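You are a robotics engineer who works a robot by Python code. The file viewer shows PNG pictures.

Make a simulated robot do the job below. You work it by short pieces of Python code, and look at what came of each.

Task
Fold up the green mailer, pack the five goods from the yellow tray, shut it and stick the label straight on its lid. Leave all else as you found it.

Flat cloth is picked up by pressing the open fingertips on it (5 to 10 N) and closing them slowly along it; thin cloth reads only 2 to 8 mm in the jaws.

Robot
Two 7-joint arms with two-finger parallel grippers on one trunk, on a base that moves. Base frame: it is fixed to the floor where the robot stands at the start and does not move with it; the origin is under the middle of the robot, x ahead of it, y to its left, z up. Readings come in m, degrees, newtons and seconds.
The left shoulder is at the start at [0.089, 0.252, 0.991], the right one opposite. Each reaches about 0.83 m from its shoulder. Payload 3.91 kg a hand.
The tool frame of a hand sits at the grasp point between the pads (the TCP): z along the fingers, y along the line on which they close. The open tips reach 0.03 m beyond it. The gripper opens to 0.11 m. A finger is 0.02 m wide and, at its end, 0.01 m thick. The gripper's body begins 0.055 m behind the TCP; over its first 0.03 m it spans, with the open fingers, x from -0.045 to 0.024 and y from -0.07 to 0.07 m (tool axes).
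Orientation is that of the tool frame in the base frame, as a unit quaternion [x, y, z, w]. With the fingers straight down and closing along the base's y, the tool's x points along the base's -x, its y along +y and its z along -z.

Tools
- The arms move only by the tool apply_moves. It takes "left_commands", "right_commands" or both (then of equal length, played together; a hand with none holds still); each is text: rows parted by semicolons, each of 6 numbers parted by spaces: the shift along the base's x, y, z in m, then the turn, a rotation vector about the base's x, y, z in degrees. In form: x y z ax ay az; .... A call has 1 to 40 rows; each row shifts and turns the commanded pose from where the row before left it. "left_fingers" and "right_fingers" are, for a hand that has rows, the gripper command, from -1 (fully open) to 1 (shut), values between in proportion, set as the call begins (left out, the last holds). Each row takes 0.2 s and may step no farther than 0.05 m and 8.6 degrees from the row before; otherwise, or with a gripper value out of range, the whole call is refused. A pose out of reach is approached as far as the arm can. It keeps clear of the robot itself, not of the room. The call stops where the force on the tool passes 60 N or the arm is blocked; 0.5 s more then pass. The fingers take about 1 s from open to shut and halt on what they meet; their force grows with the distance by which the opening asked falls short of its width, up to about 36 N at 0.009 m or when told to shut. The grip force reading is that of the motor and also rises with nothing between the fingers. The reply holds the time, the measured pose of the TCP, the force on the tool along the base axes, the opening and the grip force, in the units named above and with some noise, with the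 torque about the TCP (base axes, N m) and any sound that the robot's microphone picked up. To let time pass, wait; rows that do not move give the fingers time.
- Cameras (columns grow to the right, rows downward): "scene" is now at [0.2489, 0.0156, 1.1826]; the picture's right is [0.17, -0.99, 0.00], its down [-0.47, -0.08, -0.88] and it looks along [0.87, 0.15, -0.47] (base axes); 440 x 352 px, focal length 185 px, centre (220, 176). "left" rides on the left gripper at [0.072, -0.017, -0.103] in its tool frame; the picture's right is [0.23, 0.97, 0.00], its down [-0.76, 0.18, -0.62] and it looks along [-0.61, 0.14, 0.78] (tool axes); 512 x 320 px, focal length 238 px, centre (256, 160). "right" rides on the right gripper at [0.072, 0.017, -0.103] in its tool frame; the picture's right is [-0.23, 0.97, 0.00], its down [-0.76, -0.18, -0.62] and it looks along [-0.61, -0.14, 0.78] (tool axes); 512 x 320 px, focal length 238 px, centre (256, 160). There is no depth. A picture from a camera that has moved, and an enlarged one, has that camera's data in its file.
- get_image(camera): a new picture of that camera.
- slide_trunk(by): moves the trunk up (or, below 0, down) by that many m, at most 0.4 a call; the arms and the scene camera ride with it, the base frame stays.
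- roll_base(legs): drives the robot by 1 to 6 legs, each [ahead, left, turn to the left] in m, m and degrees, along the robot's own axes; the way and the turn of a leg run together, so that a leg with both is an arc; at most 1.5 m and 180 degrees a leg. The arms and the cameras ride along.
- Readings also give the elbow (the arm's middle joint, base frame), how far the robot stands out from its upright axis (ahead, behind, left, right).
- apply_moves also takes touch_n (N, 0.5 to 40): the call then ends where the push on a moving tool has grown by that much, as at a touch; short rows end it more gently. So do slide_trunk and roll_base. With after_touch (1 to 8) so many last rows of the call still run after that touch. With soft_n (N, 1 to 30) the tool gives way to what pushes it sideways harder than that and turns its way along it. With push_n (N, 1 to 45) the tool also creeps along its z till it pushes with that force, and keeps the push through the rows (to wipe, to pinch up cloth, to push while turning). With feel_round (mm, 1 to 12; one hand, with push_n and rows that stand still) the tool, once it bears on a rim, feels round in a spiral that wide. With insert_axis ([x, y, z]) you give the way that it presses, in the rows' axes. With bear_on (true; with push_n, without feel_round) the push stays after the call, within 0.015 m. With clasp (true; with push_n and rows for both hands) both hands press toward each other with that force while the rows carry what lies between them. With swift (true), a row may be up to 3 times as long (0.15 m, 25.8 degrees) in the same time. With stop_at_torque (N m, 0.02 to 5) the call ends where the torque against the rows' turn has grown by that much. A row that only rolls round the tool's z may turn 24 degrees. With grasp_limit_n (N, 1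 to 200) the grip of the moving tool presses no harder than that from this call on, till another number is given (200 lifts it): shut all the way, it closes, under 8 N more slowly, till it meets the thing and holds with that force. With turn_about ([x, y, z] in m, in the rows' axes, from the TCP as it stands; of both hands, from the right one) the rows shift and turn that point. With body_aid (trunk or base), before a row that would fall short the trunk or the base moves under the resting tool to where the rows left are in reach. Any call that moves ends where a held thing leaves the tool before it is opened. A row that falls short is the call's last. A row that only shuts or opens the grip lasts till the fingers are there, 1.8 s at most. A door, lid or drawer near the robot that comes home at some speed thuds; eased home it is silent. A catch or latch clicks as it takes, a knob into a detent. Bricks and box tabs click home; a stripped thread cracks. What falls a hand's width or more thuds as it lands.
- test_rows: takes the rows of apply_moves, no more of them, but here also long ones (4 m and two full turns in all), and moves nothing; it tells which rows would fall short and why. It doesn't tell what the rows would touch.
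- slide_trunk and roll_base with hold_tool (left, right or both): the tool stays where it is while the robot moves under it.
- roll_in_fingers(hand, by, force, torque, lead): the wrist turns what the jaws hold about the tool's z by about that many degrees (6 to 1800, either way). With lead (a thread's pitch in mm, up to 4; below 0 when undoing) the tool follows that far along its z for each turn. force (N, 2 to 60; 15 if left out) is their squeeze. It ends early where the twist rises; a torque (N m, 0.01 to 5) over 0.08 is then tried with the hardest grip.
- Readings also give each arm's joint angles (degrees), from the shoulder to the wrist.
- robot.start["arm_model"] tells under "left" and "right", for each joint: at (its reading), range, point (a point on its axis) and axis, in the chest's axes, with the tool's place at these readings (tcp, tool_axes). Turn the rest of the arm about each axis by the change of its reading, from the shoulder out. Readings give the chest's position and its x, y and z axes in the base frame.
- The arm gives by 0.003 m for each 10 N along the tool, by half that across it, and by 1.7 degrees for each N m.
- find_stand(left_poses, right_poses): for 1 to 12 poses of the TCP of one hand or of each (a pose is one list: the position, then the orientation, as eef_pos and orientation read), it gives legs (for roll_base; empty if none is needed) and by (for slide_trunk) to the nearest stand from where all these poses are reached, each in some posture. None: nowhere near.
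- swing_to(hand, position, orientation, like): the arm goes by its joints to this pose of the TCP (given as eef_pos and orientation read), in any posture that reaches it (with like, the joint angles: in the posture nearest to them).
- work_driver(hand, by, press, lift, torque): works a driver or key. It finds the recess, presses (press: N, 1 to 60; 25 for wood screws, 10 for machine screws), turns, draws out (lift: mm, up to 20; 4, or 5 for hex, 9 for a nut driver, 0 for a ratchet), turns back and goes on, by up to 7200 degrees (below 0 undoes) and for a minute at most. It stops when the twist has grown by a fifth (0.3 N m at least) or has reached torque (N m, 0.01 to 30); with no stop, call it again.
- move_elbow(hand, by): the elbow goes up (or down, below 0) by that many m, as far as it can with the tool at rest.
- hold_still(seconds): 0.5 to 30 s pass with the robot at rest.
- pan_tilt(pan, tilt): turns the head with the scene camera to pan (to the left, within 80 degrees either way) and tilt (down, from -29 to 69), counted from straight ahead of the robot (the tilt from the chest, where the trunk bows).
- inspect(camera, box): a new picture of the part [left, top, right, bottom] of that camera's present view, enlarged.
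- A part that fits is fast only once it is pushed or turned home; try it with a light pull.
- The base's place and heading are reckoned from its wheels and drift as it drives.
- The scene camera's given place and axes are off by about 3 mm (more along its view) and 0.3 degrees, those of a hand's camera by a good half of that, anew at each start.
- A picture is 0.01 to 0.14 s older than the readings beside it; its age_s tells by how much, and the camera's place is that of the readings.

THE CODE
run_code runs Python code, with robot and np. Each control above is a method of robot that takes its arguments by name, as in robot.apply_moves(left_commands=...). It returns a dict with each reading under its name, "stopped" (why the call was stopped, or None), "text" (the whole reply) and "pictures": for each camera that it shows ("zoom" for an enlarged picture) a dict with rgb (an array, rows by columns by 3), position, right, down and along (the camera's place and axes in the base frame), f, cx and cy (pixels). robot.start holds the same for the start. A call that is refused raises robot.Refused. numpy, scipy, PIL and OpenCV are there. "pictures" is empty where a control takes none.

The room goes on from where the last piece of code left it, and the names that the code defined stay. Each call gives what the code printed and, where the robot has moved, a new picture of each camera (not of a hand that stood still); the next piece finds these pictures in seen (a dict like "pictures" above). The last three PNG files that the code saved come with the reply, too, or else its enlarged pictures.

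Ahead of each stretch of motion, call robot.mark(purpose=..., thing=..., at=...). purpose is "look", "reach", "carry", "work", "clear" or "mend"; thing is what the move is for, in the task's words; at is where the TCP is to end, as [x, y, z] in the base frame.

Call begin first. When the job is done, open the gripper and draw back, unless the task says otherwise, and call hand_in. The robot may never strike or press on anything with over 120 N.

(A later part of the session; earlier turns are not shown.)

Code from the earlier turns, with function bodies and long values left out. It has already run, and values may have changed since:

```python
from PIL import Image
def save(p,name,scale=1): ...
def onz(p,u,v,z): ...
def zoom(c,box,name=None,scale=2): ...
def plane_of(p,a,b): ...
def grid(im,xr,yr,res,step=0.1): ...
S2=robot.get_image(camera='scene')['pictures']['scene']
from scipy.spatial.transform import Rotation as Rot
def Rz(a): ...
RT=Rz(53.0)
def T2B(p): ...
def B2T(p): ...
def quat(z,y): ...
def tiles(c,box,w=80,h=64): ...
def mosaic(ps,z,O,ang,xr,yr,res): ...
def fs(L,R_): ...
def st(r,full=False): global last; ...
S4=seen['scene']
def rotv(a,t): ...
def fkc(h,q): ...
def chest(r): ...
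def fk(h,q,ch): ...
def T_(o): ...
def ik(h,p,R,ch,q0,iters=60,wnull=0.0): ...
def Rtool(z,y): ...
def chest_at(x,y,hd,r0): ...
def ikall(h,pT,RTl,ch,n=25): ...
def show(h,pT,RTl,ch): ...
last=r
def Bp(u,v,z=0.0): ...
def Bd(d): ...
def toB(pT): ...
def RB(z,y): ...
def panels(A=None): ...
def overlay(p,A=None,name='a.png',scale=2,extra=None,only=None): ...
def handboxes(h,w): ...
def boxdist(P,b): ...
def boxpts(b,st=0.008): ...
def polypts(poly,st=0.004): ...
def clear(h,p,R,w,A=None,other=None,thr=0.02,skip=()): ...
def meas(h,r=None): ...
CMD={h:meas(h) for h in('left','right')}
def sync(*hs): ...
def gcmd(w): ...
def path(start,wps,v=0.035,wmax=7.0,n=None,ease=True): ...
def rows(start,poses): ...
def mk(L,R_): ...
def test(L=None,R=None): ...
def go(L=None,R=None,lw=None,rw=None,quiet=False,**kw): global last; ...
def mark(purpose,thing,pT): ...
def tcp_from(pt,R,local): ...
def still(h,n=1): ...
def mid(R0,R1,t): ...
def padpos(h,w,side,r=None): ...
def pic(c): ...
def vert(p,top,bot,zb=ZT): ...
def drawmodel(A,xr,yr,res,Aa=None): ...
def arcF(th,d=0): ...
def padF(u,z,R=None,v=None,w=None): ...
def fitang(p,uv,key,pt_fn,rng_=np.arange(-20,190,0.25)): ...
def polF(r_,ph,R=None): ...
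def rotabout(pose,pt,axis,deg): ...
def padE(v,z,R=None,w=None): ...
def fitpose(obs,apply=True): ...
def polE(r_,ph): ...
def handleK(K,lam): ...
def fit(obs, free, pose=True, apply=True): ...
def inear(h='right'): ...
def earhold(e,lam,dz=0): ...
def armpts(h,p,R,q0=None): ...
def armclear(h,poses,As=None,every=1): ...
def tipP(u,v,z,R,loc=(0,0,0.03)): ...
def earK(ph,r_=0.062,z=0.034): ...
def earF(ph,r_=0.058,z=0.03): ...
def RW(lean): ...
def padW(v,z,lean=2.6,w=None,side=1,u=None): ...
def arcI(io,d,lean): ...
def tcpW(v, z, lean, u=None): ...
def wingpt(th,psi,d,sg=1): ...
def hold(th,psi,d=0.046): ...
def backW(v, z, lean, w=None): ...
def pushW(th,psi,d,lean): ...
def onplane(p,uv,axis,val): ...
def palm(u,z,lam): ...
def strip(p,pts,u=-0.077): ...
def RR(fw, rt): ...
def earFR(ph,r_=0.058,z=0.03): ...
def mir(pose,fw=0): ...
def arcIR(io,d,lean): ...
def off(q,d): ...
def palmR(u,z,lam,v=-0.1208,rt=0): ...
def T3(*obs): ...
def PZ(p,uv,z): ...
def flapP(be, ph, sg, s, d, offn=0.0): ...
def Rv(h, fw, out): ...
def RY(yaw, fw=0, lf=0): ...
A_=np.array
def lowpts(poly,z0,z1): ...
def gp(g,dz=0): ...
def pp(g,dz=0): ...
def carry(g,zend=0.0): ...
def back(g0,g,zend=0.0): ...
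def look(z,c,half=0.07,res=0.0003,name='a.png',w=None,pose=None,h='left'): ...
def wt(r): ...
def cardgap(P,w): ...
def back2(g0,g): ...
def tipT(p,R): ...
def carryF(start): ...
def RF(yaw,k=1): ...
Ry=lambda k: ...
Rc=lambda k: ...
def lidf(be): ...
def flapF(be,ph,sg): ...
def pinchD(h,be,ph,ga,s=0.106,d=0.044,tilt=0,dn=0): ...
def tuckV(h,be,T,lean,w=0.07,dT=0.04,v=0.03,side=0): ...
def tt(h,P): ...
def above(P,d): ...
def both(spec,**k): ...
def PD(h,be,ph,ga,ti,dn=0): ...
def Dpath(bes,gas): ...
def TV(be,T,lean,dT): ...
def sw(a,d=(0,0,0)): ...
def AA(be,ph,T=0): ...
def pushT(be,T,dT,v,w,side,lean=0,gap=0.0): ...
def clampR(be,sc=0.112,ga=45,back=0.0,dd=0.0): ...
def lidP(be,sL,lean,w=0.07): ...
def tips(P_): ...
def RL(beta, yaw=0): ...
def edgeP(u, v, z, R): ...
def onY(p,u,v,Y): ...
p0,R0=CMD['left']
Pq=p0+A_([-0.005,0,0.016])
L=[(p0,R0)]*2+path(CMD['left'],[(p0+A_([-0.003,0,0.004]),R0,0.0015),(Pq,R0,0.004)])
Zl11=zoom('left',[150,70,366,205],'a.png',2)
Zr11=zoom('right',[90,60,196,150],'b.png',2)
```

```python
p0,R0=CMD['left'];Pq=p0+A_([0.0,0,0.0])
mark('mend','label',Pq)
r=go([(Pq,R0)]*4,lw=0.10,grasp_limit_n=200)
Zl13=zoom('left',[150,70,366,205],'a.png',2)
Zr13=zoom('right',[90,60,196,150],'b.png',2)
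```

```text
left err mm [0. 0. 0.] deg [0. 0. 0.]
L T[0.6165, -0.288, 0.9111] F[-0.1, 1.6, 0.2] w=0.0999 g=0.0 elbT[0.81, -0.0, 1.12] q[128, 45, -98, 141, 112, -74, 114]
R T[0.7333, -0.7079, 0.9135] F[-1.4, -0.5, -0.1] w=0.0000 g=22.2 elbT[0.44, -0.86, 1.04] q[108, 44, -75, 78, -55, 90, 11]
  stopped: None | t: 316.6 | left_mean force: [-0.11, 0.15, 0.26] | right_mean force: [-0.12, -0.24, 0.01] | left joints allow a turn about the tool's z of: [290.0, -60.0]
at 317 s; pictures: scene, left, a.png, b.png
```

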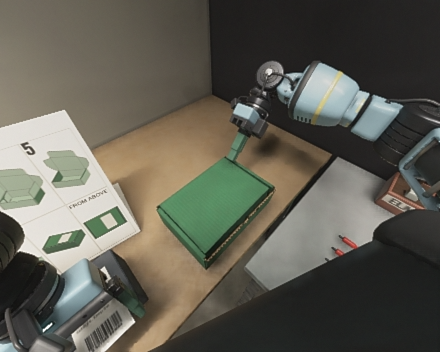

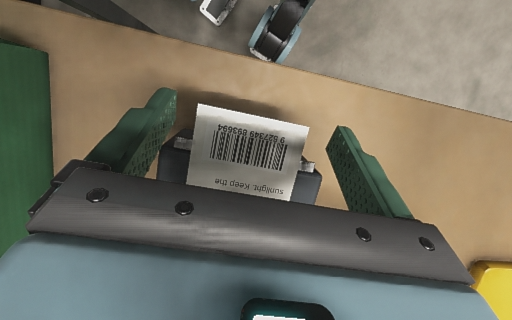

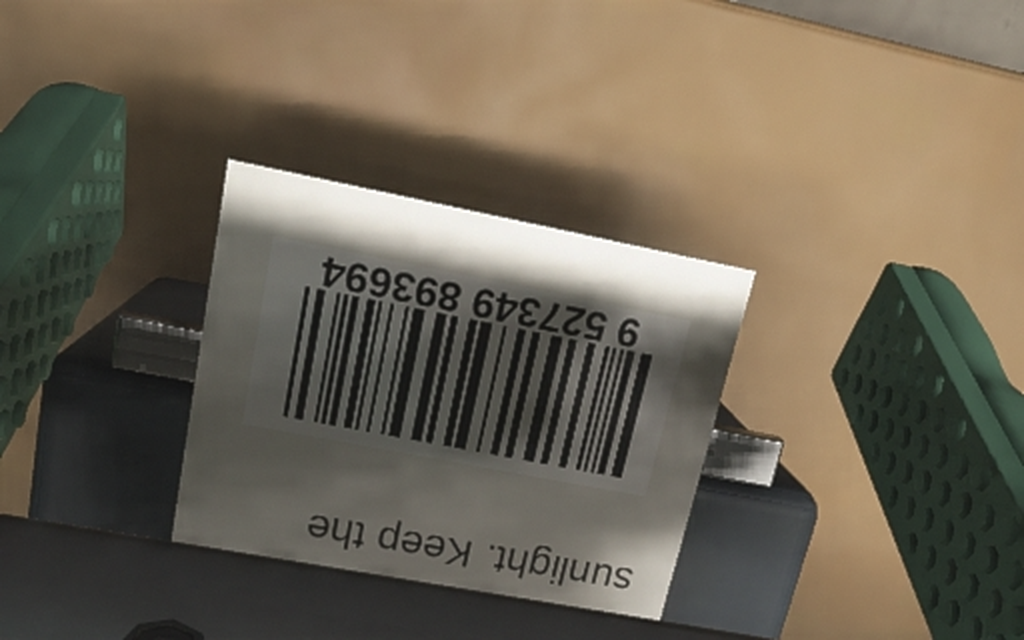

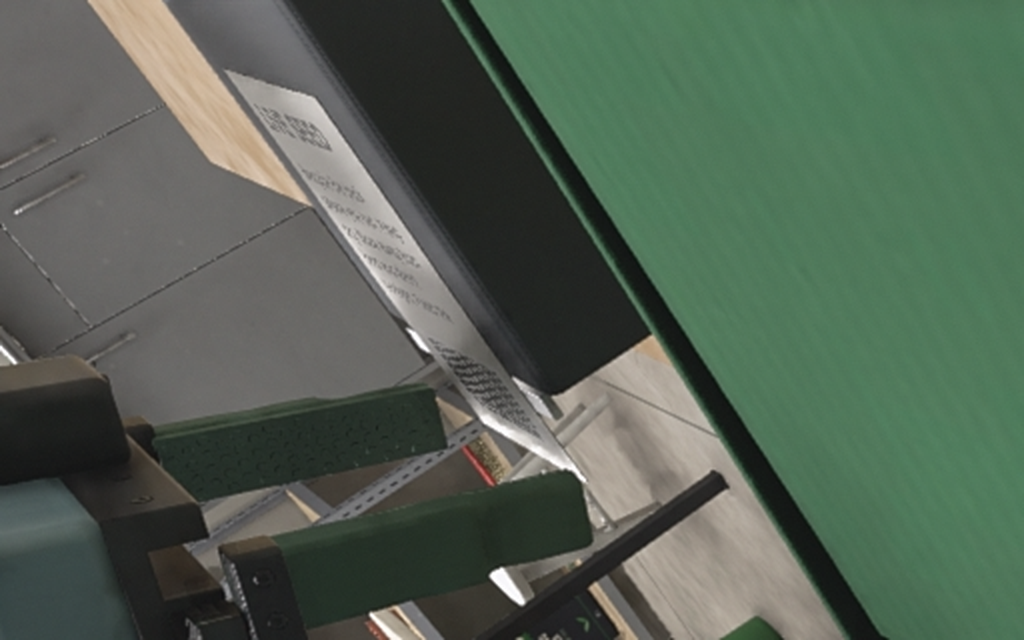

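```python
ps=robot.start['pictures'];print(ps.keys())
save(ps['scene'],'a.png',2.5)
c=[]
for k,v in list(globals().items()):
    if isinstance(v,dict) and 'rgb' in v and v['rgb'].shape[1]==440 and v['f']<200:
        a=B2T(v['along']);c.append((k,np.round(B2T(v['position']),2).tolist(),round(np.degrees(np.arctan2(a[1],a[0]))),round(np.degrees(np.arcsin(a[2])))))
print(c)
import linecache,re
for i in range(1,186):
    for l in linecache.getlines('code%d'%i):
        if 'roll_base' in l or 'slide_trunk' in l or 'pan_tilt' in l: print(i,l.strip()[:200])
```

```text
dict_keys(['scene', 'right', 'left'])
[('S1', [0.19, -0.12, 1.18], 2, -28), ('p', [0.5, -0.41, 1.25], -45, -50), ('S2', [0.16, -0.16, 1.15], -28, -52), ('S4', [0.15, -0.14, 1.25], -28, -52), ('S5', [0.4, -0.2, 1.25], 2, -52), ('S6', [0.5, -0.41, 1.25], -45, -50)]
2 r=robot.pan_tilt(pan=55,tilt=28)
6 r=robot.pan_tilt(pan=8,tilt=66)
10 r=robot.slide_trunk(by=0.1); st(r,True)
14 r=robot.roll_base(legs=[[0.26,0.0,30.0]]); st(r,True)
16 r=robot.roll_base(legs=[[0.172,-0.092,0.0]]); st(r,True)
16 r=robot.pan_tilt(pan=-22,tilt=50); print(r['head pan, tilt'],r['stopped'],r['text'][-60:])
at 317 s; pictures: a.png
```

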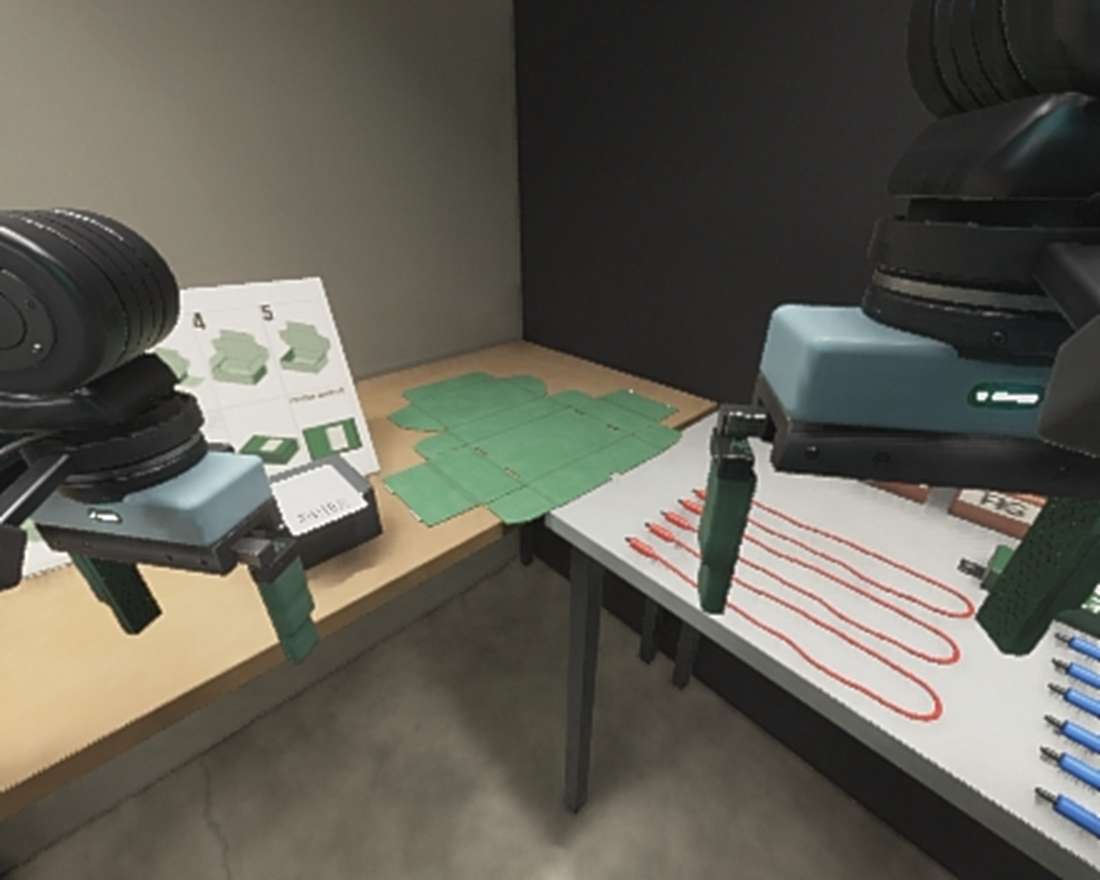

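```python
save(ps['right'],'a.png',2)
xr=(-0.7,0.7);yr=(-1.1,0.1);res=0.002
im=np.hstack([grid(mosaic([ps['scene'],ps['right']],0.8,(0,0),53,xr,yr,res),xr,yr,res,0.1),grid(mosaic([S2,S4],0.8,(0,0),53,xr,yr,res),xr,yr,res,0.1)])
Image.fromarray(im).save('b.png')
Zw=zoom('scene',[340,150,440,270],'c.png',2)
print(robot.start['text'][-900:])
```

```text
t: 0.0
left_eef_pos: [0.4217, 0.2654, 0.9491]
left_orientation: [0.0, 1.0, 0.0, 0.0]
left_contact_force: [0.0, 0.8, 0.0]
left_ft_torque: [-0.02, 0.02, 0.0]
left_gripper_width: 0.1099
left_finger_force: 0.1
left_joint angles: [124.7, 55.9, -59.3, 121.9, 105.8, -115.2, 69.4]
left_elbow: [0.2983, 0.5114, 1.0042]
right_eef_pos: [0.4237, -0.0934, 1.04]
right_orientation: [0.0, 1.0, 0.001, 0.0]
right_contact_force: [0.8, 1.0, 0.5]
right_ft_torque: [0.02, 0.03, 0.02]
right_gripper_width: 0.11
right_finger_force: 0.1
right_joint angles: [141.9, 24.4, -65.3, 104.6, -66.2, 115.2, -91.2]
right_elbow: [0.3885, -0.3654, 1.0871]
trunk travel left (down, up): [-0.25, 0.264]
robot x, y, heading: [0.0003, 0.0007, -0.0]
stands out: [0.48, 0.321, 0.588, 0.435]
chest position: [0.0724, 0.0006, 1.003]
chest axes: [[0.8068, 0.0, -0.5908], [0.0, 1.0, 0.0], [0.5908, 0.0, 0.8068]]
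head pan, tilt: [9.9, 28.3]
at 317 s; pictures: a.png, b.png, c.png
```

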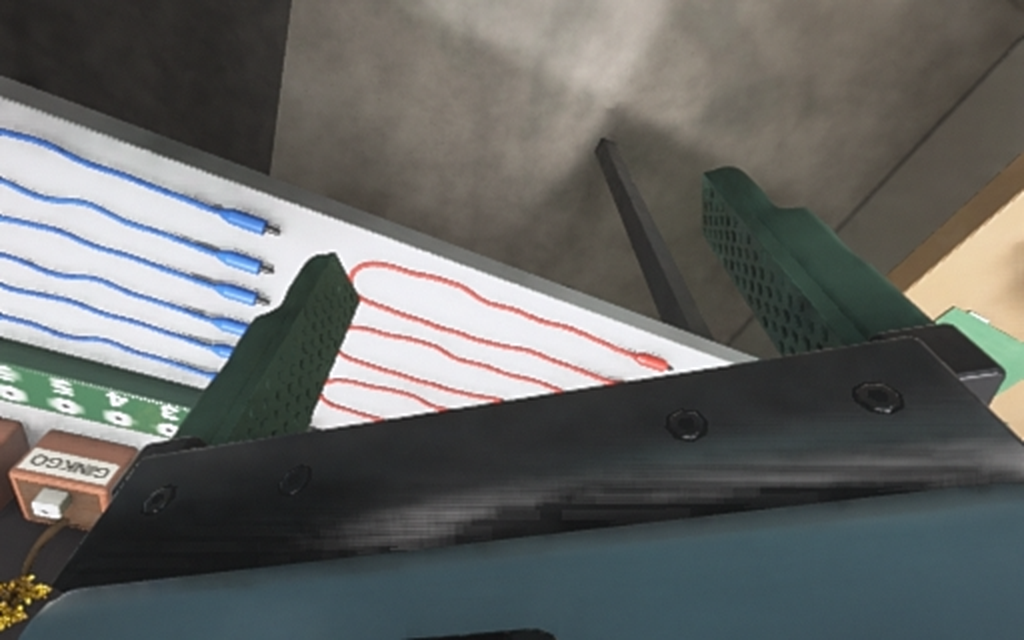

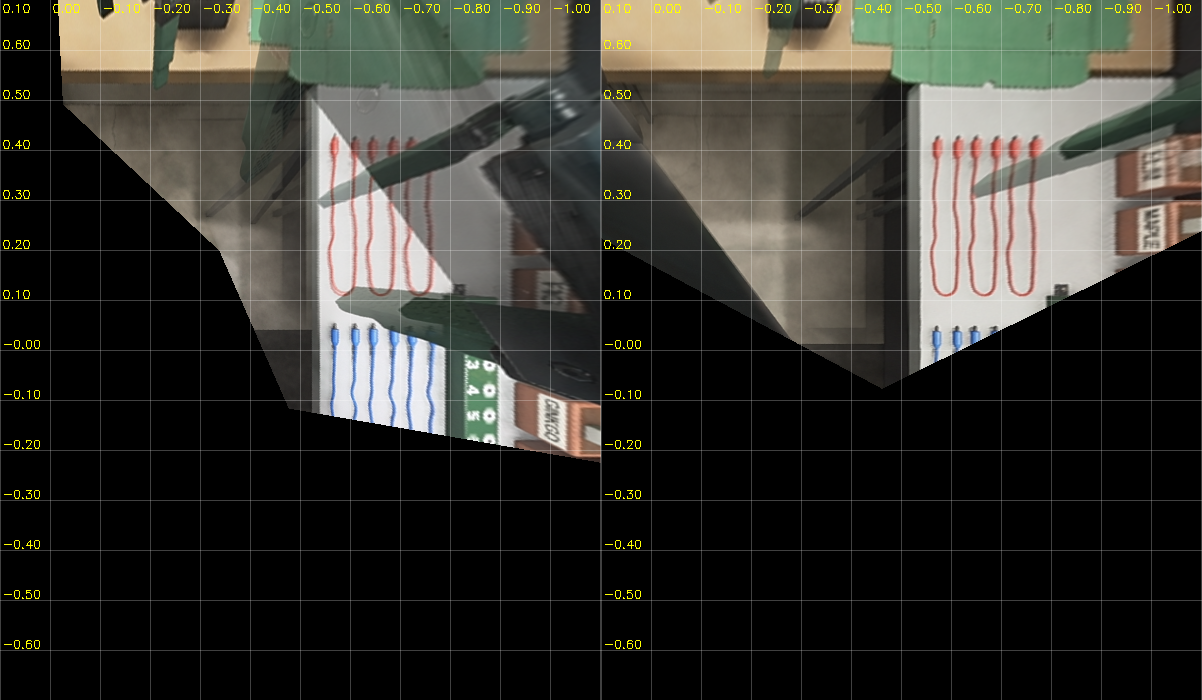

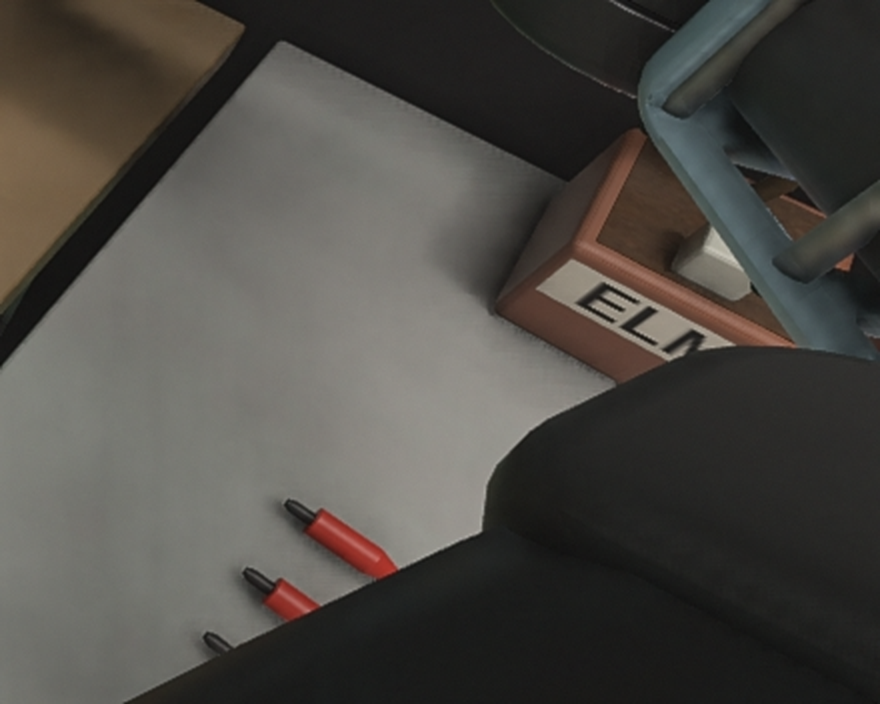

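```python
def baseT(r=None):
    r=r or last;x,y,h=r['robot x, y, heading'];return A_([*B2T([x,y,0])[:2],0]),h-53
def mapto(ps,cand):
    b,h=baseT();M=Rz(h-cand[2]);c=A_([cand[0],cand[1],0])
    return [(M@(p-c)+b,M@R) for p,R in ps]
def unmap(p,cand):
    b,h=baseT();M=Rz(h-cand[2]);c=A_([cand[0],cand[1],0]);return M.T@(p-b)+c
def RP(al,ga=0,yaw=0): return Rz(yaw)@Rot.from_euler('y',al,degrees=True).as_matrix()@Rz(ga)@Rtool((1,0,0),(0,0,1))
def tp(x,y,z,R): return (A_([x,y,z])-R[:,2]*0.03,R)
print(baseT())
def trial(cand,ga):
    Rs=[tp(0.56,-0.40,0.97,RP(20,ga)),tp(0.58,-0.288,0.882,RP(12,ga)),tp(0.622,-0.288,0.874,RP(12,ga)),tp(0.628,-0.288,0.95,RP(25,ga)),tp(0.648,-0.602,0.95,RP(25,ga)),tp(0.646,-0.602,0.892,RP(12,ga)),tp(0.585,-0.602,0.895,RP(12,ga)),tp(0.588,-0.602,0.858,RP(15,ga))]
    park=tp(0.62,-0.08,0.99,RY(0,-10))
    Ls=[park]*4+[tp(0.72,-0.42,0.96,RY(0,10)),tp(0.733,-0.602,0.876,RY(0,20)),tp(0.733,-0.602,0.876,RY(0,20)),tp(0.733,-0.602,0.876,RY(0,20)),tp(0.63,-0.602,0.876,RY(0,10))]
    Lm,Rm=mapto(Ls,cand),mapto(Rs,cand)
    print('==',cand,ga);test(Lm,Rm)
    for h,ps in(('right',Rm),('left',Lm)):
        q=last[h+'_joint angles'];prev=CMD[h]
        for i,w in enumerate(ps):
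            for p,R in path(prev,[w]): q,e,pts=armpts(h,p,R,q)
            prev=w
            if h=='right' or i in(0,4,5,8): print('  ',h,i,'e%.0f'%(e*1000),np.round(q).astype(int),'elb',np.round(unmap(pts[3],cand),2),'wr',np.round(unmap(pts[5],cand),2))
trial((0.13,-0.32,-27),0)
trial((0.10,-0.32,-27),0)
```

```text
(array([ 0.32026214, -0.30885357,  0.        ]), -23.1)
== (0.13, -0.32, -27) 0
TEST 9 8 left hand would fall short: row 9 (row 9: the arm would meet the other arm; short by 0.003 m and 0.0 degrees; another posture of the arm reaches the last pose; with body_aid the robot looks for a place from which the rows are in reach)
right hand would fall short: row 2, 3, 4, 6, 7, 8, 9 (row 2: the arm would meet the robot's body; short by 0.082 m and 5.0 degrees; another posture of the arm reaches the last pose; with body_aid the robot looks for a place from which the rows are in reach)
   right 0 e0 [ 134   -2 -106  130 -157   95   24] elb [ 0.39 -0.69  1.15] wr [ 0.35 -0.4   1.05]
   right 1 e30 [ 126  -22 -115  110 -163   95   31] elb [ 0.42 -0.58  1.1 ] wr [ 0.37 -0.31  0.96]
   right 2 e32 [ 126  -22 -117  103 -163   87   30] elb [ 0.42 -0.58  1.1 ] wr [ 0.41 -0.31  0.95]
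   right 3 e0 [ 129  -20 -102  102 -150   86   16] elb [ 0.41 -0.59  1.12] wr [ 0.43 -0.29  1.04]
   right 4 e0 [ 134   31 -113  121 -160   56    7] elb [ 0.28 -0.84  1.14] wr [ 0.45 -0.6   1.04]
   right 5 e15 [  36  -22   -8  118 -163   54 -124] elb [ 0.19 -0.49  0.78] wr [ 0.43 -0.62  0.93]
   right 6 e9 [  27  -22   -8  130 -163   59 -125] elb [ 0.15 -0.46  0.78] wr [ 0.37 -0.61  0.94]
   right 7 e7 [  25  -22   -8  127 -163   57 -127] elb [ 0.14 -0.46  0.78] wr [ 0.37 -0.61  0.91]
   left 0 e0 [ 143   89  -90  120  112 -114   64] elb [0.49 0.16 1.1 ] wr [ 0.66 -0.08  1.21]
   left 4 e0 [136  33 -95  93  93 -92  86] elb [ 0.64 -0.12  1.16] wr [ 0.68 -0.42  1.18]
   left 5 e0 [ 126    0 -101   57   81  -82   86] elb [ 0.59 -0.3   1.11] wr [ 0.66 -0.6   1.08]
   left 8 e0 [126   1 -97  72  87 -87  97] elb [ 0.6  -0.29  1.11] wr [ 0.59 -0.6   1.09]
== (0.1, -0.32, -27) 0
TEST 9 8 right hand would fall short: row 2, 3, 4, 6, 7, 8, 9 (row 2: the arm would meet the robot's body; short by 0.08 m and 5.0 degrees; another posture of the arm reaches the last pose; with body_aid the robot looks for a place from which the rows are in reach)
   right 0 e0 [ 133   -1 -105  125 -157   90   21] elb [ 0.36 -0.69  1.15] wr [ 0.35 -0.4   1.05]
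   right 1 e29 [ 126  -22 -116  105 -163   90   30] elb [ 0.39 -0.58  1.1 ] wr [ 0.37 -0.3   0.96]
   right 2 e32 [ 126  -22 -117   97 -163   82   28] elb [ 0.39 -0.58  1.1 ] wr [ 0.41 -0.31  0.95]
   right 3 e0 [ 129  -20 -103   95 -150   81   14] elb [ 0.38 -0.58  1.12] wr [ 0.43 -0.29  1.04]
   right 4 e0 [ 134   28 -113  114 -159   52    6] elb [ 0.26 -0.83  1.14] wr [ 0.45 -0.6   1.04]
   right 5 e17 [  40  -22   -7  111 -163   52 -124] elb [ 0.18 -0.5   0.79] wr [ 0.43 -0.62  0.93]
   right 6 e12 [  31  -22   -8  124 -163   57 -125] elb [ 0.14 -0.47  0.78] wr [ 0.37 -0.61  0.93]
   right 7 e11 [  30  -22   -7  121 -163   55 -127] elb [ 0.13 -0.47  0.78] wr [ 0.37 -0.61  0.91]
   left 0 e0 [ 142   86  -91  114  109 -114   60] elb [0.47 0.15 1.11] wr [ 0.66 -0.08  1.21]
   left 4 e0 [135  32 -95  87  92 -91  81] elb [ 0.61 -0.12  1.16] wr [ 0.68 -0.42  1.18]
   left 5 e0 [ 125   -2 -101   48   81  -80   79] elb [ 0.56 -0.31  1.11] wr [ 0.66 -0.6   1.08]
   left 8 e0 [126   1 -97  66  87 -86  91] elb [ 0.57 -0.29  1.11] wr [ 0.59 -0.6   1.09]
at 317 s; pictures: scene
```

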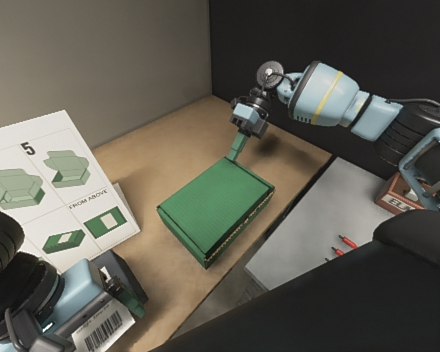

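```python
def RP(al,ga=0,yaw=0): return Rz(yaw)@Rot.from_euler('y',al,degrees=True).as_matrix()@Rz(ga)@Rtool((1,0,0),(0,0,-1))
def pz(p,R): return list(map(float,T2B(p)))+list(map(float,Rot.from_matrix(RT@R).as_quat()))
def chain(h,ps,cand,q0):
    q=np.array(q0,float);pm=mapto(ps,cand);prev=pm[0]
    for i,w in enumerate(pm):
        for p,R in path(prev,[w]): q,e,pts=armpts(h,p,R,q)
        prev=w;print('  ',h,i,'e%.0f'%(e*1000),np.round(q).astype(int),'elb',np.round(unmap(pts[3],cand),2),'wr',np.round(unmap(pts[5],cand),2))
    return q
def fsm(cand,L=None,R=None):
    kw={}
    if L: kw['left_poses']=[pz(*w) for w in mapto(L,cand)]
    if R: kw['right_poses']=[pz(*w) for w in mapto(R,cand)]
    print('  FS',robot.find_stand(**kw)['text'].replace('\n',' '))
RA=[tp(0.56,-0.288,0.90,RP(15)),tp(0.622,-0.288,0.874,RP(12)),tp(0.628,-0.288,0.96,RP(25))]
RBb=[tp(0.648,-0.602,0.96,RP(25)),tp(0.646,-0.602,0.892,RP(12)),tp(0.585,-0.602,0.895,RP(12)),tp(0.588,-0.602,0.858,RP(15))]
LB=[tp(0.733,-0.602,0.876,RY(0,20)),tp(0.63,-0.602,0.876,RY(0,10))]
for cand in[(0.10,-0.28,-5),(0.06,-0.26,-5),(0.06,-0.26,-12),(0.08,-0.24,0)]:
    print(cand);chain('right',RA,cand,[125,15,-105,115,20,-60,15]);fsm(cand,R=RA)
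for cand in[(0.15,-0.32,-27),(0.12,-0.31,-27)]:
    print(cand);chain('right',RBb,cand,[140,25,-120,120,25,-55,5]);fsm(cand,L=LB,R=RBb)
```

```text
(0.1, -0.28, -5)
   right 0 e0 [ 124   -1 -118  127   16 -114   36] elb [ 0.49 -0.53  1.09] wr [ 0.35 -0.29  0.96]
   right 1 e0 [ 123    0 -123  116   10 -103   36] elb [ 0.49 -0.54  1.08] wr [ 0.41 -0.29  0.92]
   right 2 e0 [ 133    8 -106  120   32  -95   24] elb [ 0.48 -0.58  1.15] wr [ 0.43 -0.29  1.05]
  FS legs: [] by: 0.0
(0.06, -0.26, -5)
   right 0 e0 [ 119    8 -114  125    7 -107   25] elb [ 0.44 -0.56  1.06] wr [ 0.35 -0.29  0.96]
   right 1 e0 [ 117    8 -117  112    2  -96   26] elb [ 0.44 -0.56  1.05] wr [ 0.41 -0.29  0.92]
   right 2 e0 [ 128   13 -102  116   27  -91   14] elb [ 0.43 -0.59  1.12] wr [ 0.43 -0.29  1.05]
  FS legs: [] by: 0.0
(0.06, -0.26, -12)
   right 0 e0 [ 119    2 -113  119    7 -101   23] elb [ 0.41 -0.57  1.06] wr [ 0.35 -0.29  0.96]
   right 1 e0 [ 117    1 -116  106    2  -91   25] elb [ 0.41 -0.57  1.05] wr [ 0.41 -0.29  0.92]
   right 2 e0 [ 127    5 -101  109   27  -86   11] elb [ 0.4  -0.59  1.12] wr [ 0.43 -0.29  1.05]
  FS legs: [] by: 0.0
(0.08, -0.24, 0)
   right 0 e0 [ 124   12 -121  134   11 -114   35] elb [ 0.48 -0.53  1.09] wr [ 0.35 -0.29  0.96]
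   right 1 e0 [ 123   13 -125  122    5 -103   35] elb [ 0.48 -0.54  1.08] wr [ 0.41 -0.29  0.92]
   right 2 e0 [ 135   20 -110  126   30  -93   23] elb [ 0.47 -0.58  1.15] wr [ 0.43 -0.29  1.05]
  FS legs: [] by: 0.0
(0.15, -0.32, -27)
   right 0 e0 [ 139   32 -117  125   20  -56   11] elb [ 0.29 -0.84  1.17] wr [ 0.45 -0.6   1.05]
   right 1 e0 [ 121   32 -119  122  -14  -65   22] elb [ 0.3  -0.85  1.07] wr [ 0.43 -0.6   0.94]
   right 2 e0 [ 121   38 -122  134  -18  -71   20] elb [ 0.27 -0.86  1.07] wr [ 0.37 -0.6   0.94]
   right 3 e0 [ 118   36 -124  130  -19  -70   21] elb [ 0.28 -0.86  1.05] wr [ 0.38 -0.6   0.91]
  FS legs: [[0.0, 0.0, -15.0]] by: 0.0
(0.12, -0.31, -27)
   right 0 e0 [ 139   30 -117  118   21  -52    9] elb [ 0.27 -0.82  1.17] wr [ 0.45 -0.6   1.05]
   right 1 e0 [ 120   31 -117  116  -13  -59   21] elb [ 0.27 -0.83  1.07] wr [ 0.43 -0.6   0.94]
   right 2 e0 [ 120   37 -119  128  -16  -66   19] elb [ 0.24 -0.85  1.07] wr [ 0.37 -0.6   0.94]
   right 3 e0 [ 117   36 -121  125  -17  -64   20] elb [ 0.25 -0.85  1.05] wr [ 0.38 -0.6   0.91]
  FS legs: [[0.0, 0.0, -30.0]] by: 0.0
at 317 s; pictures: scene
```

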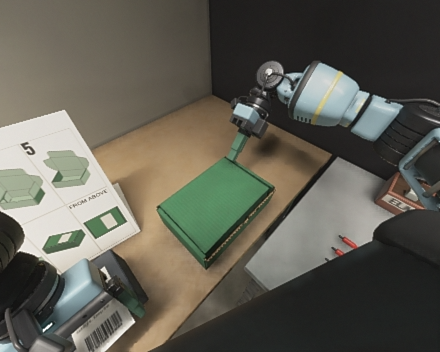

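```python
for cand in[(0.04,-0.25,-23),(0.02,-0.22,-23),(0.05,-0.25,-18)]:
    print(cand);chain('right',RA,cand,[125,15,-105,115,20,-60,15]);fsm(cand,R=RA)
for cand in[(0.15,-0.32,-27),(0.15,-0.30,-33),(0.17,-0.31,-30),(0.14,-0.30,-38)]:
    print(cand);fsm(cand,R=RBb);fsm(cand,L=LB[:1]);fsm(cand,L=LB[1:]);chain('left',LB,cand,[126,0,-101,57,81,-82,86]);chain('right',RBb[1:3],cand,[140,25,-120,120,25,-55,5])
```

```text
(0.04, -0.25, -23)
   right 0 e0 [ 118   -6 -111  109    6  -88   19] elb [ 0.34 -0.58  1.06] wr [ 0.35 -0.29  0.96]
   right 1 e0 [ 115   -9 -114   93    1  -78   21] elb [ 0.34 -0.56  1.04] wr [ 0.41 -0.29  0.92]
   right 2 e0 [ 127   -6 -101   96   28  -74    6] elb [ 0.34 -0.58  1.11] wr [ 0.43 -0.29  1.05]
  FS legs: [[0.0, 0.075, 0.0]] by: 0.0
(0.02, -0.22, -23)
   right 0 e0 [ 119   -1 -111  108    5  -83   19] elb [ 0.31 -0.57  1.06] wr [ 0.35 -0.29  0.96]
   right 1 e0 [ 115   -5 -114   92   -1  -73   21] elb [ 0.31 -0.55  1.04] wr [ 0.41 -0.29  0.92]
   right 2 e0 [ 128   -2 -102   94   28  -69    5] elb [ 0.31 -0.57  1.12] wr [ 0.43 -0.29  1.05]
  FS legs: [] by: -0.1
(0.05, -0.25, -18)
   right 0 e0 [ 119   -1 -112  114    6  -94   21] elb [ 0.37 -0.58  1.06] wr [ 0.35 -0.29  0.96]
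   right 1 e0 [ 116   -3 -115  100    1  -84   23] elb [ 0.37 -0.57  1.05] wr [ 0.41 -0.29  0.92]
   right 2 e0 [ 127    0 -101  103   27  -79    9] elb [ 0.37 -0.58  1.12] wr [ 0.43 -0.29  1.05]
  FS legs: [] by: -0.1
(0.15, -0.32, -27)
  FS legs: [] by: 0.0
  FS legs: [[0.0, 0.0, -15.0]] by: 0.0
  FS legs: [[0.0, 0.0, -15.0]] by: 0.0
   left 0 e0 [ 127    1 -101   62   80  -83   90] elb [ 0.61 -0.3   1.11] wr [ 0.66 -0.6   1.08]
   left 1 e0 [126   1 -97  75  87 -87 101] elb [ 0.62 -0.3   1.12] wr [ 0.59 -0.6   1.09]
   right 0 e0 [ 121   32 -119  122  -14  -65   22] elb [ 0.3  -0.85  1.07] wr [ 0.43 -0.6   0.94]
   right 1 e0 [ 121   37 -122  134  -18  -71   20] elb [ 0.27 -0.86  1.07] wr [ 0.37 -0.6   0.94]
(0.15, -0.3, -33)
  FS legs: [] by: 0.0
  FS legs: [[0.0, 0.0, -15.0]] by: 0.0
  FS legs: [[0.0, 0.0, -15.0]] by: 0.0
   left 0 e0 [ 127    7 -102   67   80  -83   94] elb [ 0.63 -0.3   1.12] wr [ 0.66 -0.6   1.08]
   left 1 e0 [127   7 -97  78  88 -87 104] elb [ 0.63 -0.3   1.12] wr [ 0.59 -0.6   1.09]
   right 0 e0 [ 120   28 -117  117  -14  -57   21] elb [ 0.26 -0.83  1.07] wr [ 0.43 -0.6   0.94]
   right 1 e0 [ 120   35 -119  129  -18  -63   19] elb [ 0.23 -0.85  1.07] wr [ 0.37 -0.6   0.94]
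(0.17, -0.31, -30)
  FS legs: [] by: 0.0
  FS legs: [[0.0, 0.0, -15.0]] by: 0.0
  FS legs: [[0.0, 0.0, -15.0]] by: 0.0
   left 0 e0 [ 127    4 -102   69   80  -84   96] elb [ 0.64 -0.3   1.12] wr [ 0.66 -0.6   1.08]
   left 1 e0 [127   3 -97  79  88 -87 106] elb [ 0.64 -0.3   1.12] wr [ 0.59 -0.6   1.09]
   right 0 e0 [ 121   32 -119  123  -16  -63   21] elb [ 0.29 -0.84  1.07] wr [ 0.43 -0.6   0.94]
   right 1 e0 [ 120   38 -122  135  -20  -69   19] elb [ 0.26 -0.86  1.07] wr [ 0.37 -0.6   0.94]
(0.14, -0.3, -38)
  FS legs: [] by: 0.0
  FS legs: [[0.0, 0.0, -15.0]] by: 0.0
  FS legs: [] by: 0.0
   left 0 e0 [ 128   15 -103   73   80  -84   96] elb [ 0.65 -0.3   1.12] wr [ 0.66 -0.6   1.08]
   left 1 e0 [127  15 -98  84  88 -87 107] elb [ 0.65 -0.3   1.12] wr [ 0.59 -0.6   1.09]
   right 0 e0 [ 119   21 -114  110  -13  -52   20] elb [ 0.24 -0.81  1.06] wr [ 0.43 -0.6   0.94]
   right 1 e0 [ 119   28 -116  122  -16  -58   18] elb [ 0.21 -0.83  1.06] wr [ 0.37 -0.6   0.94]
at 317 s; pictures: scene
```

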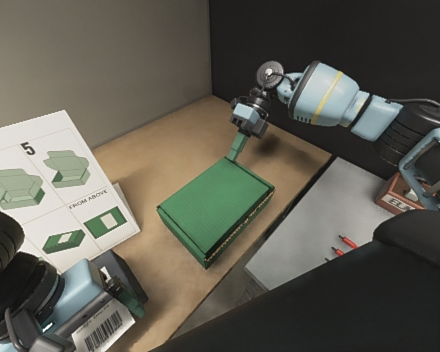

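```python
sync('left')
p0,R0=CMD['left']
Pk=tp(0.735,-0.15,0.965,RY(0,-15))
L=path(CMD['left'],[(p0+A_([0.008,0,0.03]),R0,0.02),Pk],v=0.03)
pr,Rr0=CMD['right']
Rr=path(CMD['right'],[(pr+A_([-0.005,0.02,0.04]),Rr0,0.025),(pr+A_([-0.02,0.08,0.085]),Rr0)],v=0.03,n=len(L))
test(L,Rr);armclear('left',L,every=100);armclear('right',Rr,every=100)
print([clear('left',p,R,0.1,thr=0.03) for p,R in L])
candA=(0.05,-0.25,-10);fsm(candA,R=RA)
def legto(c):
    b,h=baseT();th=c[2]-h;d=Rz(-(h+th/2))@(A_([c[0],c[1],0])-b);k=1 if abs(th)<1e-3 else np.radians(th)/(2*np.sin(np.radians(th/2)))
    return [round(float(d[0]*k),4),round(float(d[1]*k),4),round(float(th),2)]
print(legto(candA))
```

```text
TEST 10 10 every row is in reach
   arm 0 e0 elb [0.8  0.   1.12] [130  46 -96 140 115 -76 113] {}
   arm 9 e0 elb [0.71 0.14 1.12] [ 139   75  -91  131  119 -101   83] {}
   arm 0 e0 elb [ 0.44 -0.86  1.04] [109  44 -75  78 -55  91  12] {}
   arm 9 e0 elb [ 0.45 -0.86  1.07] [115  44 -73  93 -51  87  29] {}
['disp/f+ 27, label/f- 25', '', '', '', '', '', '', '', '', '']
  FS legs: [] by: 0.0
[-0.2764, -0.0206, 13.1]
at 317 s; pictures: scene
```

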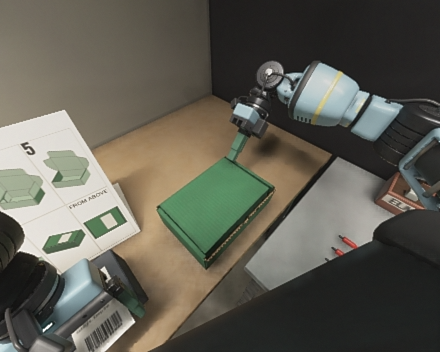

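```python
mark('mend','label',Pk[0])
r=go(L,Rr,lw=0.0)
if not r['stopped']:
    b,h=baseT();endR=Rz(candA[2]-h)@(CMD['right'][0]-b)+A_([candA[0],candA[1],0])
    mark('reach','label',endR)
    r=robot.roll_base(legs=[legto(candA)]);st(r);sync('left','right');print(baseT())
```

```text
left err mm [ 0.1 -1.9 -0.9] deg [ 0.1 -0.1  0.2]
  right err mm [-1.  -1.3 -3.2] deg [ 0.1 -0.1 -0.3]
L T[0.7429, -0.1519, 0.9931] F[-0.0, 0.2, 0.4] w=0.0000 g=27.8 elbT[0.71, 0.14, 1.12] q[138, 74, -90, 131, 119, -102, 83]
R T[0.7145, -0.6297, 0.997] F[-0.1, -0.7, -0.7] w=0.0000 g=22.3 elbT[0.45, -0.86, 1.06] q[114, 44, -72, 93, -52, 86, 29]
  stopped: None | t: 319.2 | left joints allow a turn about the tool's z of: [260.0, -90.0] | right joints allow a turn about the tool's z of: [180.0, -210.0]
L T[0.4255, -0.0028, 0.9931] F[-0.1, -0.2, -0.6] w=0.0000 g=27.6 elbT[0.33, 0.27, 1.12] q[138, 74, -90, 131, 119, -102, 84]
R T[0.5035, -0.4761, 0.9981] F[0.7, 0.8, 0.7] w=0.0000 g=22.3 elbT[0.29, -0.76, 1.06] q[114, 44, -72, 93, -52, 86, 29]
  stopped: None | t: 321.5
(array([ 0.05112659, -0.24946455,  0.        ]), -9.799999999999997)
at 322 s; pictures: scene, right, left
```

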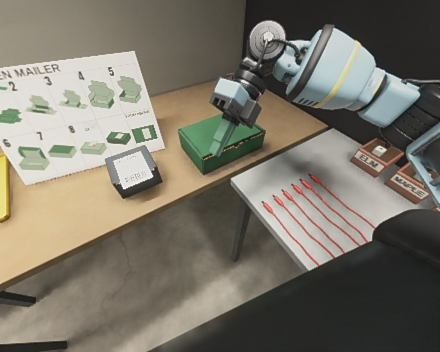

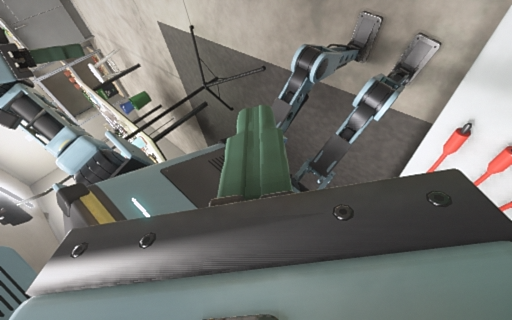

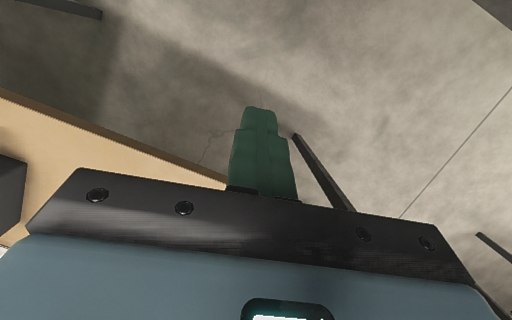

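```python
Za=zoom('scene',[95,135,175,199],'a.png',2)
Zt=zoom('scene',[330,100,440,210],'b.png',2)
Zbx=zoom('scene',[170,100,270,180],'c.png',2)
```

```text
at 322 s; pictures: a.png, b.png, c.png
```

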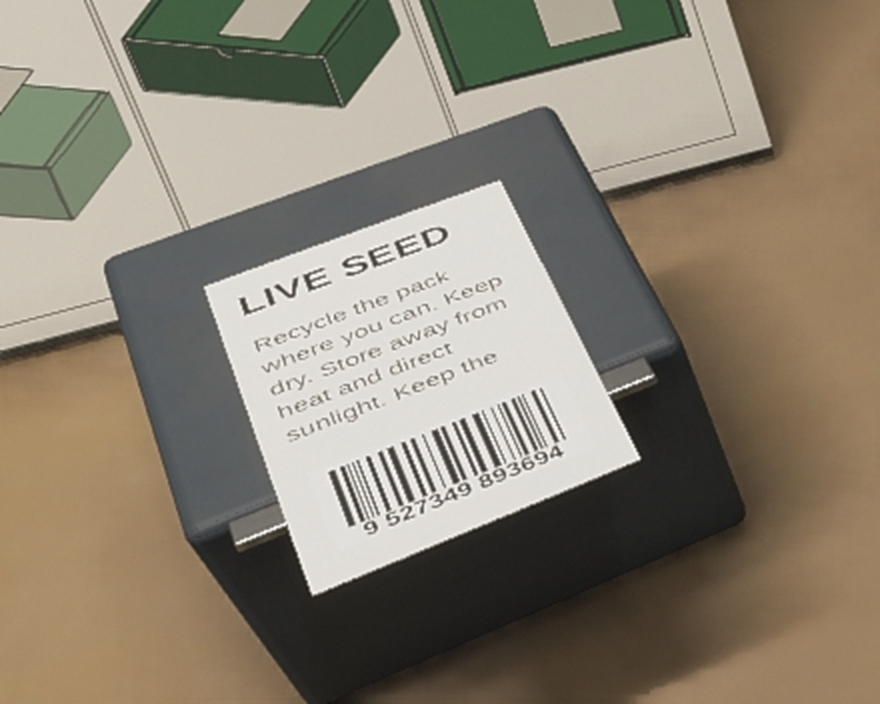

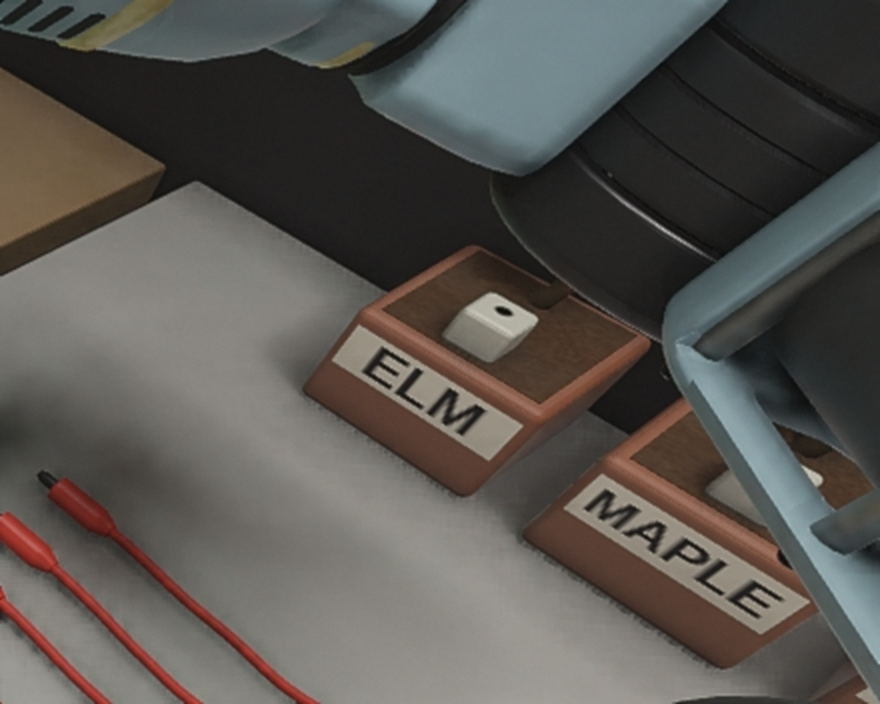

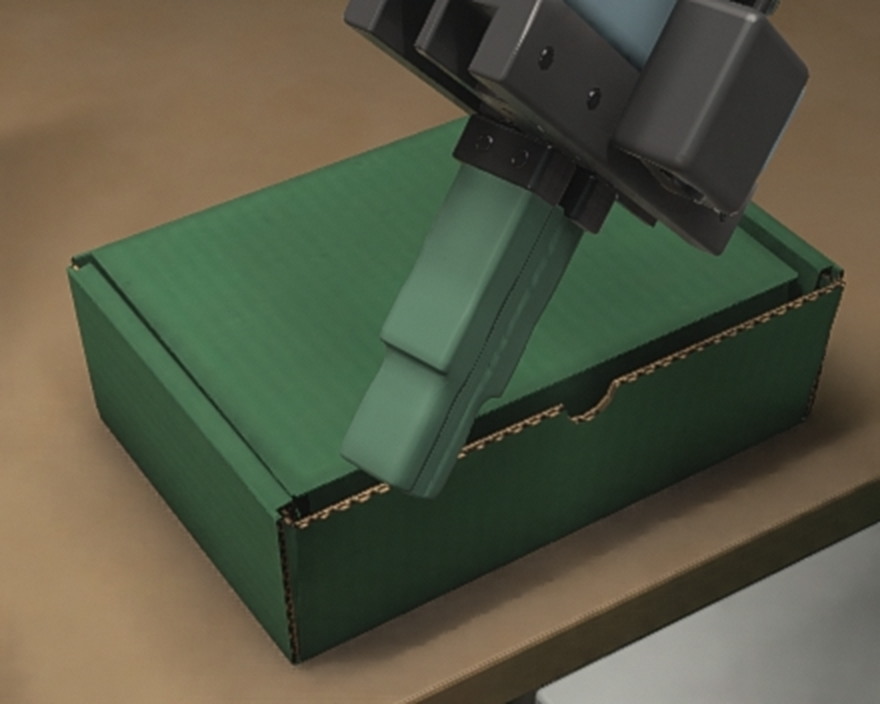

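```python
for z in(0.874,0.877):
    Q=np.array([B2T(onz(Za,u/2,v/2,z)) for u,v in[(204,287),(500,180),(641,459),(312,596),(236,546),(655,378)]])
    print(z,np.round(Q[:,:2],4).tolist(),'w',np.round([np.linalg.norm(Q[0]-Q[1]),np.linalg.norm(Q[2]-Q[3]),np.linalg.norm(Q[0]-Q[3])],4),'yaw',np.round([np.degrees(np.arctan2(*(Q[0]-Q[3])[[1,0]])),np.degrees(np.arctan2(*(Q[1]-Q[2])[[1,0]]))],2))
Psw=tp(0.555,-0.288,0.925,RP(18))
q1,e,pts=armpts('right',*Psw,[119,6,-113,120,10,-98,22]);print(np.round(q1),e,np.round(pts[3],2))
q0=np.array(last['right_joint angles'])
for s in np.linspace(0,1,11):
    p,R,pts,ax=fk('right',q0+(q1-q0)*s,chest(last));p=B2T(p);R=RT.T@R
    print(round(s,1),np.round(p,3),np.round(B2T(pts[3]),2),clear('right',p,R,0.0,other=(*CMD['left'],0.0),thr=0.06))
```

```text
0.874 [[0.7206, -0.252], [0.7206, -0.3293], [0.6039, -0.3289], [0.6041, -0.2516], [0.6283, -0.2401], [0.6276, -0.3407]] w [0.0773 0.0773 0.1165] yaw [-0.22 -0.2 ]
0.877 [[0.7168, -0.2525], [0.7168, -0.3292], [0.601, -0.3288], [0.6012, -0.2521], [0.6252, -0.2407], [0.6246, -0.3404]] w [0.0767 0.0767 0.1156] yaw [-0.22 -0.2 ]
[ 122.    7. -109.  123.   13. -100.   21.] 8.156314665873457e-06 [ 0.4  -0.58  1.08]
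0.0 [ 0.504 -0.475  0.997] [ 0.29 -0.76  1.06] 
0.1 [ 0.518 -0.398  1.016] [ 0.31 -0.75  1.06] 
0.2 [ 0.528 -0.333  1.039] [ 0.32 -0.73  1.06] 
0.3 [ 0.539 -0.282  1.059] [ 0.34 -0.71  1.07] 
0.4 [ 0.551 -0.245  1.07 ] [ 0.35 -0.7   1.07] 
0.5 [ 0.563 -0.221  1.068] [ 0.36 -0.68  1.07] 
0.6 [ 0.572 -0.209  1.052] [ 0.37 -0.66  1.07] 
0.7 [ 0.575 -0.211  1.024] [ 0.38 -0.64  1.07] 
0.8 [ 0.569 -0.225  0.989] [ 0.39 -0.62  1.08] 
0.9 [ 0.553 -0.252  0.957] [ 0.4  -0.6   1.08] 
1.0 [ 0.526 -0.288  0.934] [ 0.4  -0.58  1.08]
at 322 s; pictures: none, as the robot has not moved
```

```python
Psw=tp(0.55,-0.2895,0.912,RP(16))
q1,e,pts=armpts('right',*Psw,q1)
pq=pz(*Psw)
mark('reach','label',Psw[0])
r=robot.swing_to(hand='right',position=pq[:3],orientation=pq[3:],like=[float(x) for x in q1]);st(r)
sync('right');print(np.round(CMD['right'][0]-Psw[0],4))
if not r['stopped']:
    Ppre=tp(0.592,-0.2895,0.8805,RP(12))
    Rr=path(CMD['right'],[Ppre],v=0.02);test(None,Rr)
    mark('reach','label',Ppre[0])
    r=go(None,Rr,rw=0.03,grasp_limit_n=200)
    Zr20=zoom('right',[150,40,342,190],'a.png',2)
    Zs20=zoom('scene',[95,140,185,212],'b.png',2)
```

```text
L T[0.4257, -0.0029, 0.9929] F[0.3, 0.2, -0.1] w=0.0000 g=28.4 elbT[0.33, 0.28, 1.12] q[138, 74, -90, 131, 119, -102, 84]
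R T[0.5226, -0.29, 0.9205] F[0.1, -0.1, -0.2] w=0.0000 g=22.7 elbT[0.4, -0.58, 1.06] q[118, 7, -109, 123, 7, -103, 20]
  stopped: None | t: 327.1
[ 0.0014 -0.0005  0.0002]
TEST 0 4 every row is in reach
  right err mm [-3.1 -0.8  0.2] deg [-0.1  0.3  0.2]
L T[0.4243, -0.0044, 0.9925] F[0.2, 1.1, -0.7] w=0.0000 g=27.8 elbT[0.33, 0.28, 1.12] q[138, 74, -90, 131, 119, -102, 84]
R T[0.5596, -0.2903, 0.8869] F[-0.2, 0.6, -0.9] w=0.0304 g=0.0 elbT[0.4, -0.58, 1.04] q[116, 6, -114, 113, 0, -96, 22]
  stopped: None | t: 328.5 | right joints allow a turn about the tool's z of: [230.0, -90.0]
at 328 s; pictures: scene, right, a.png, b.png
```

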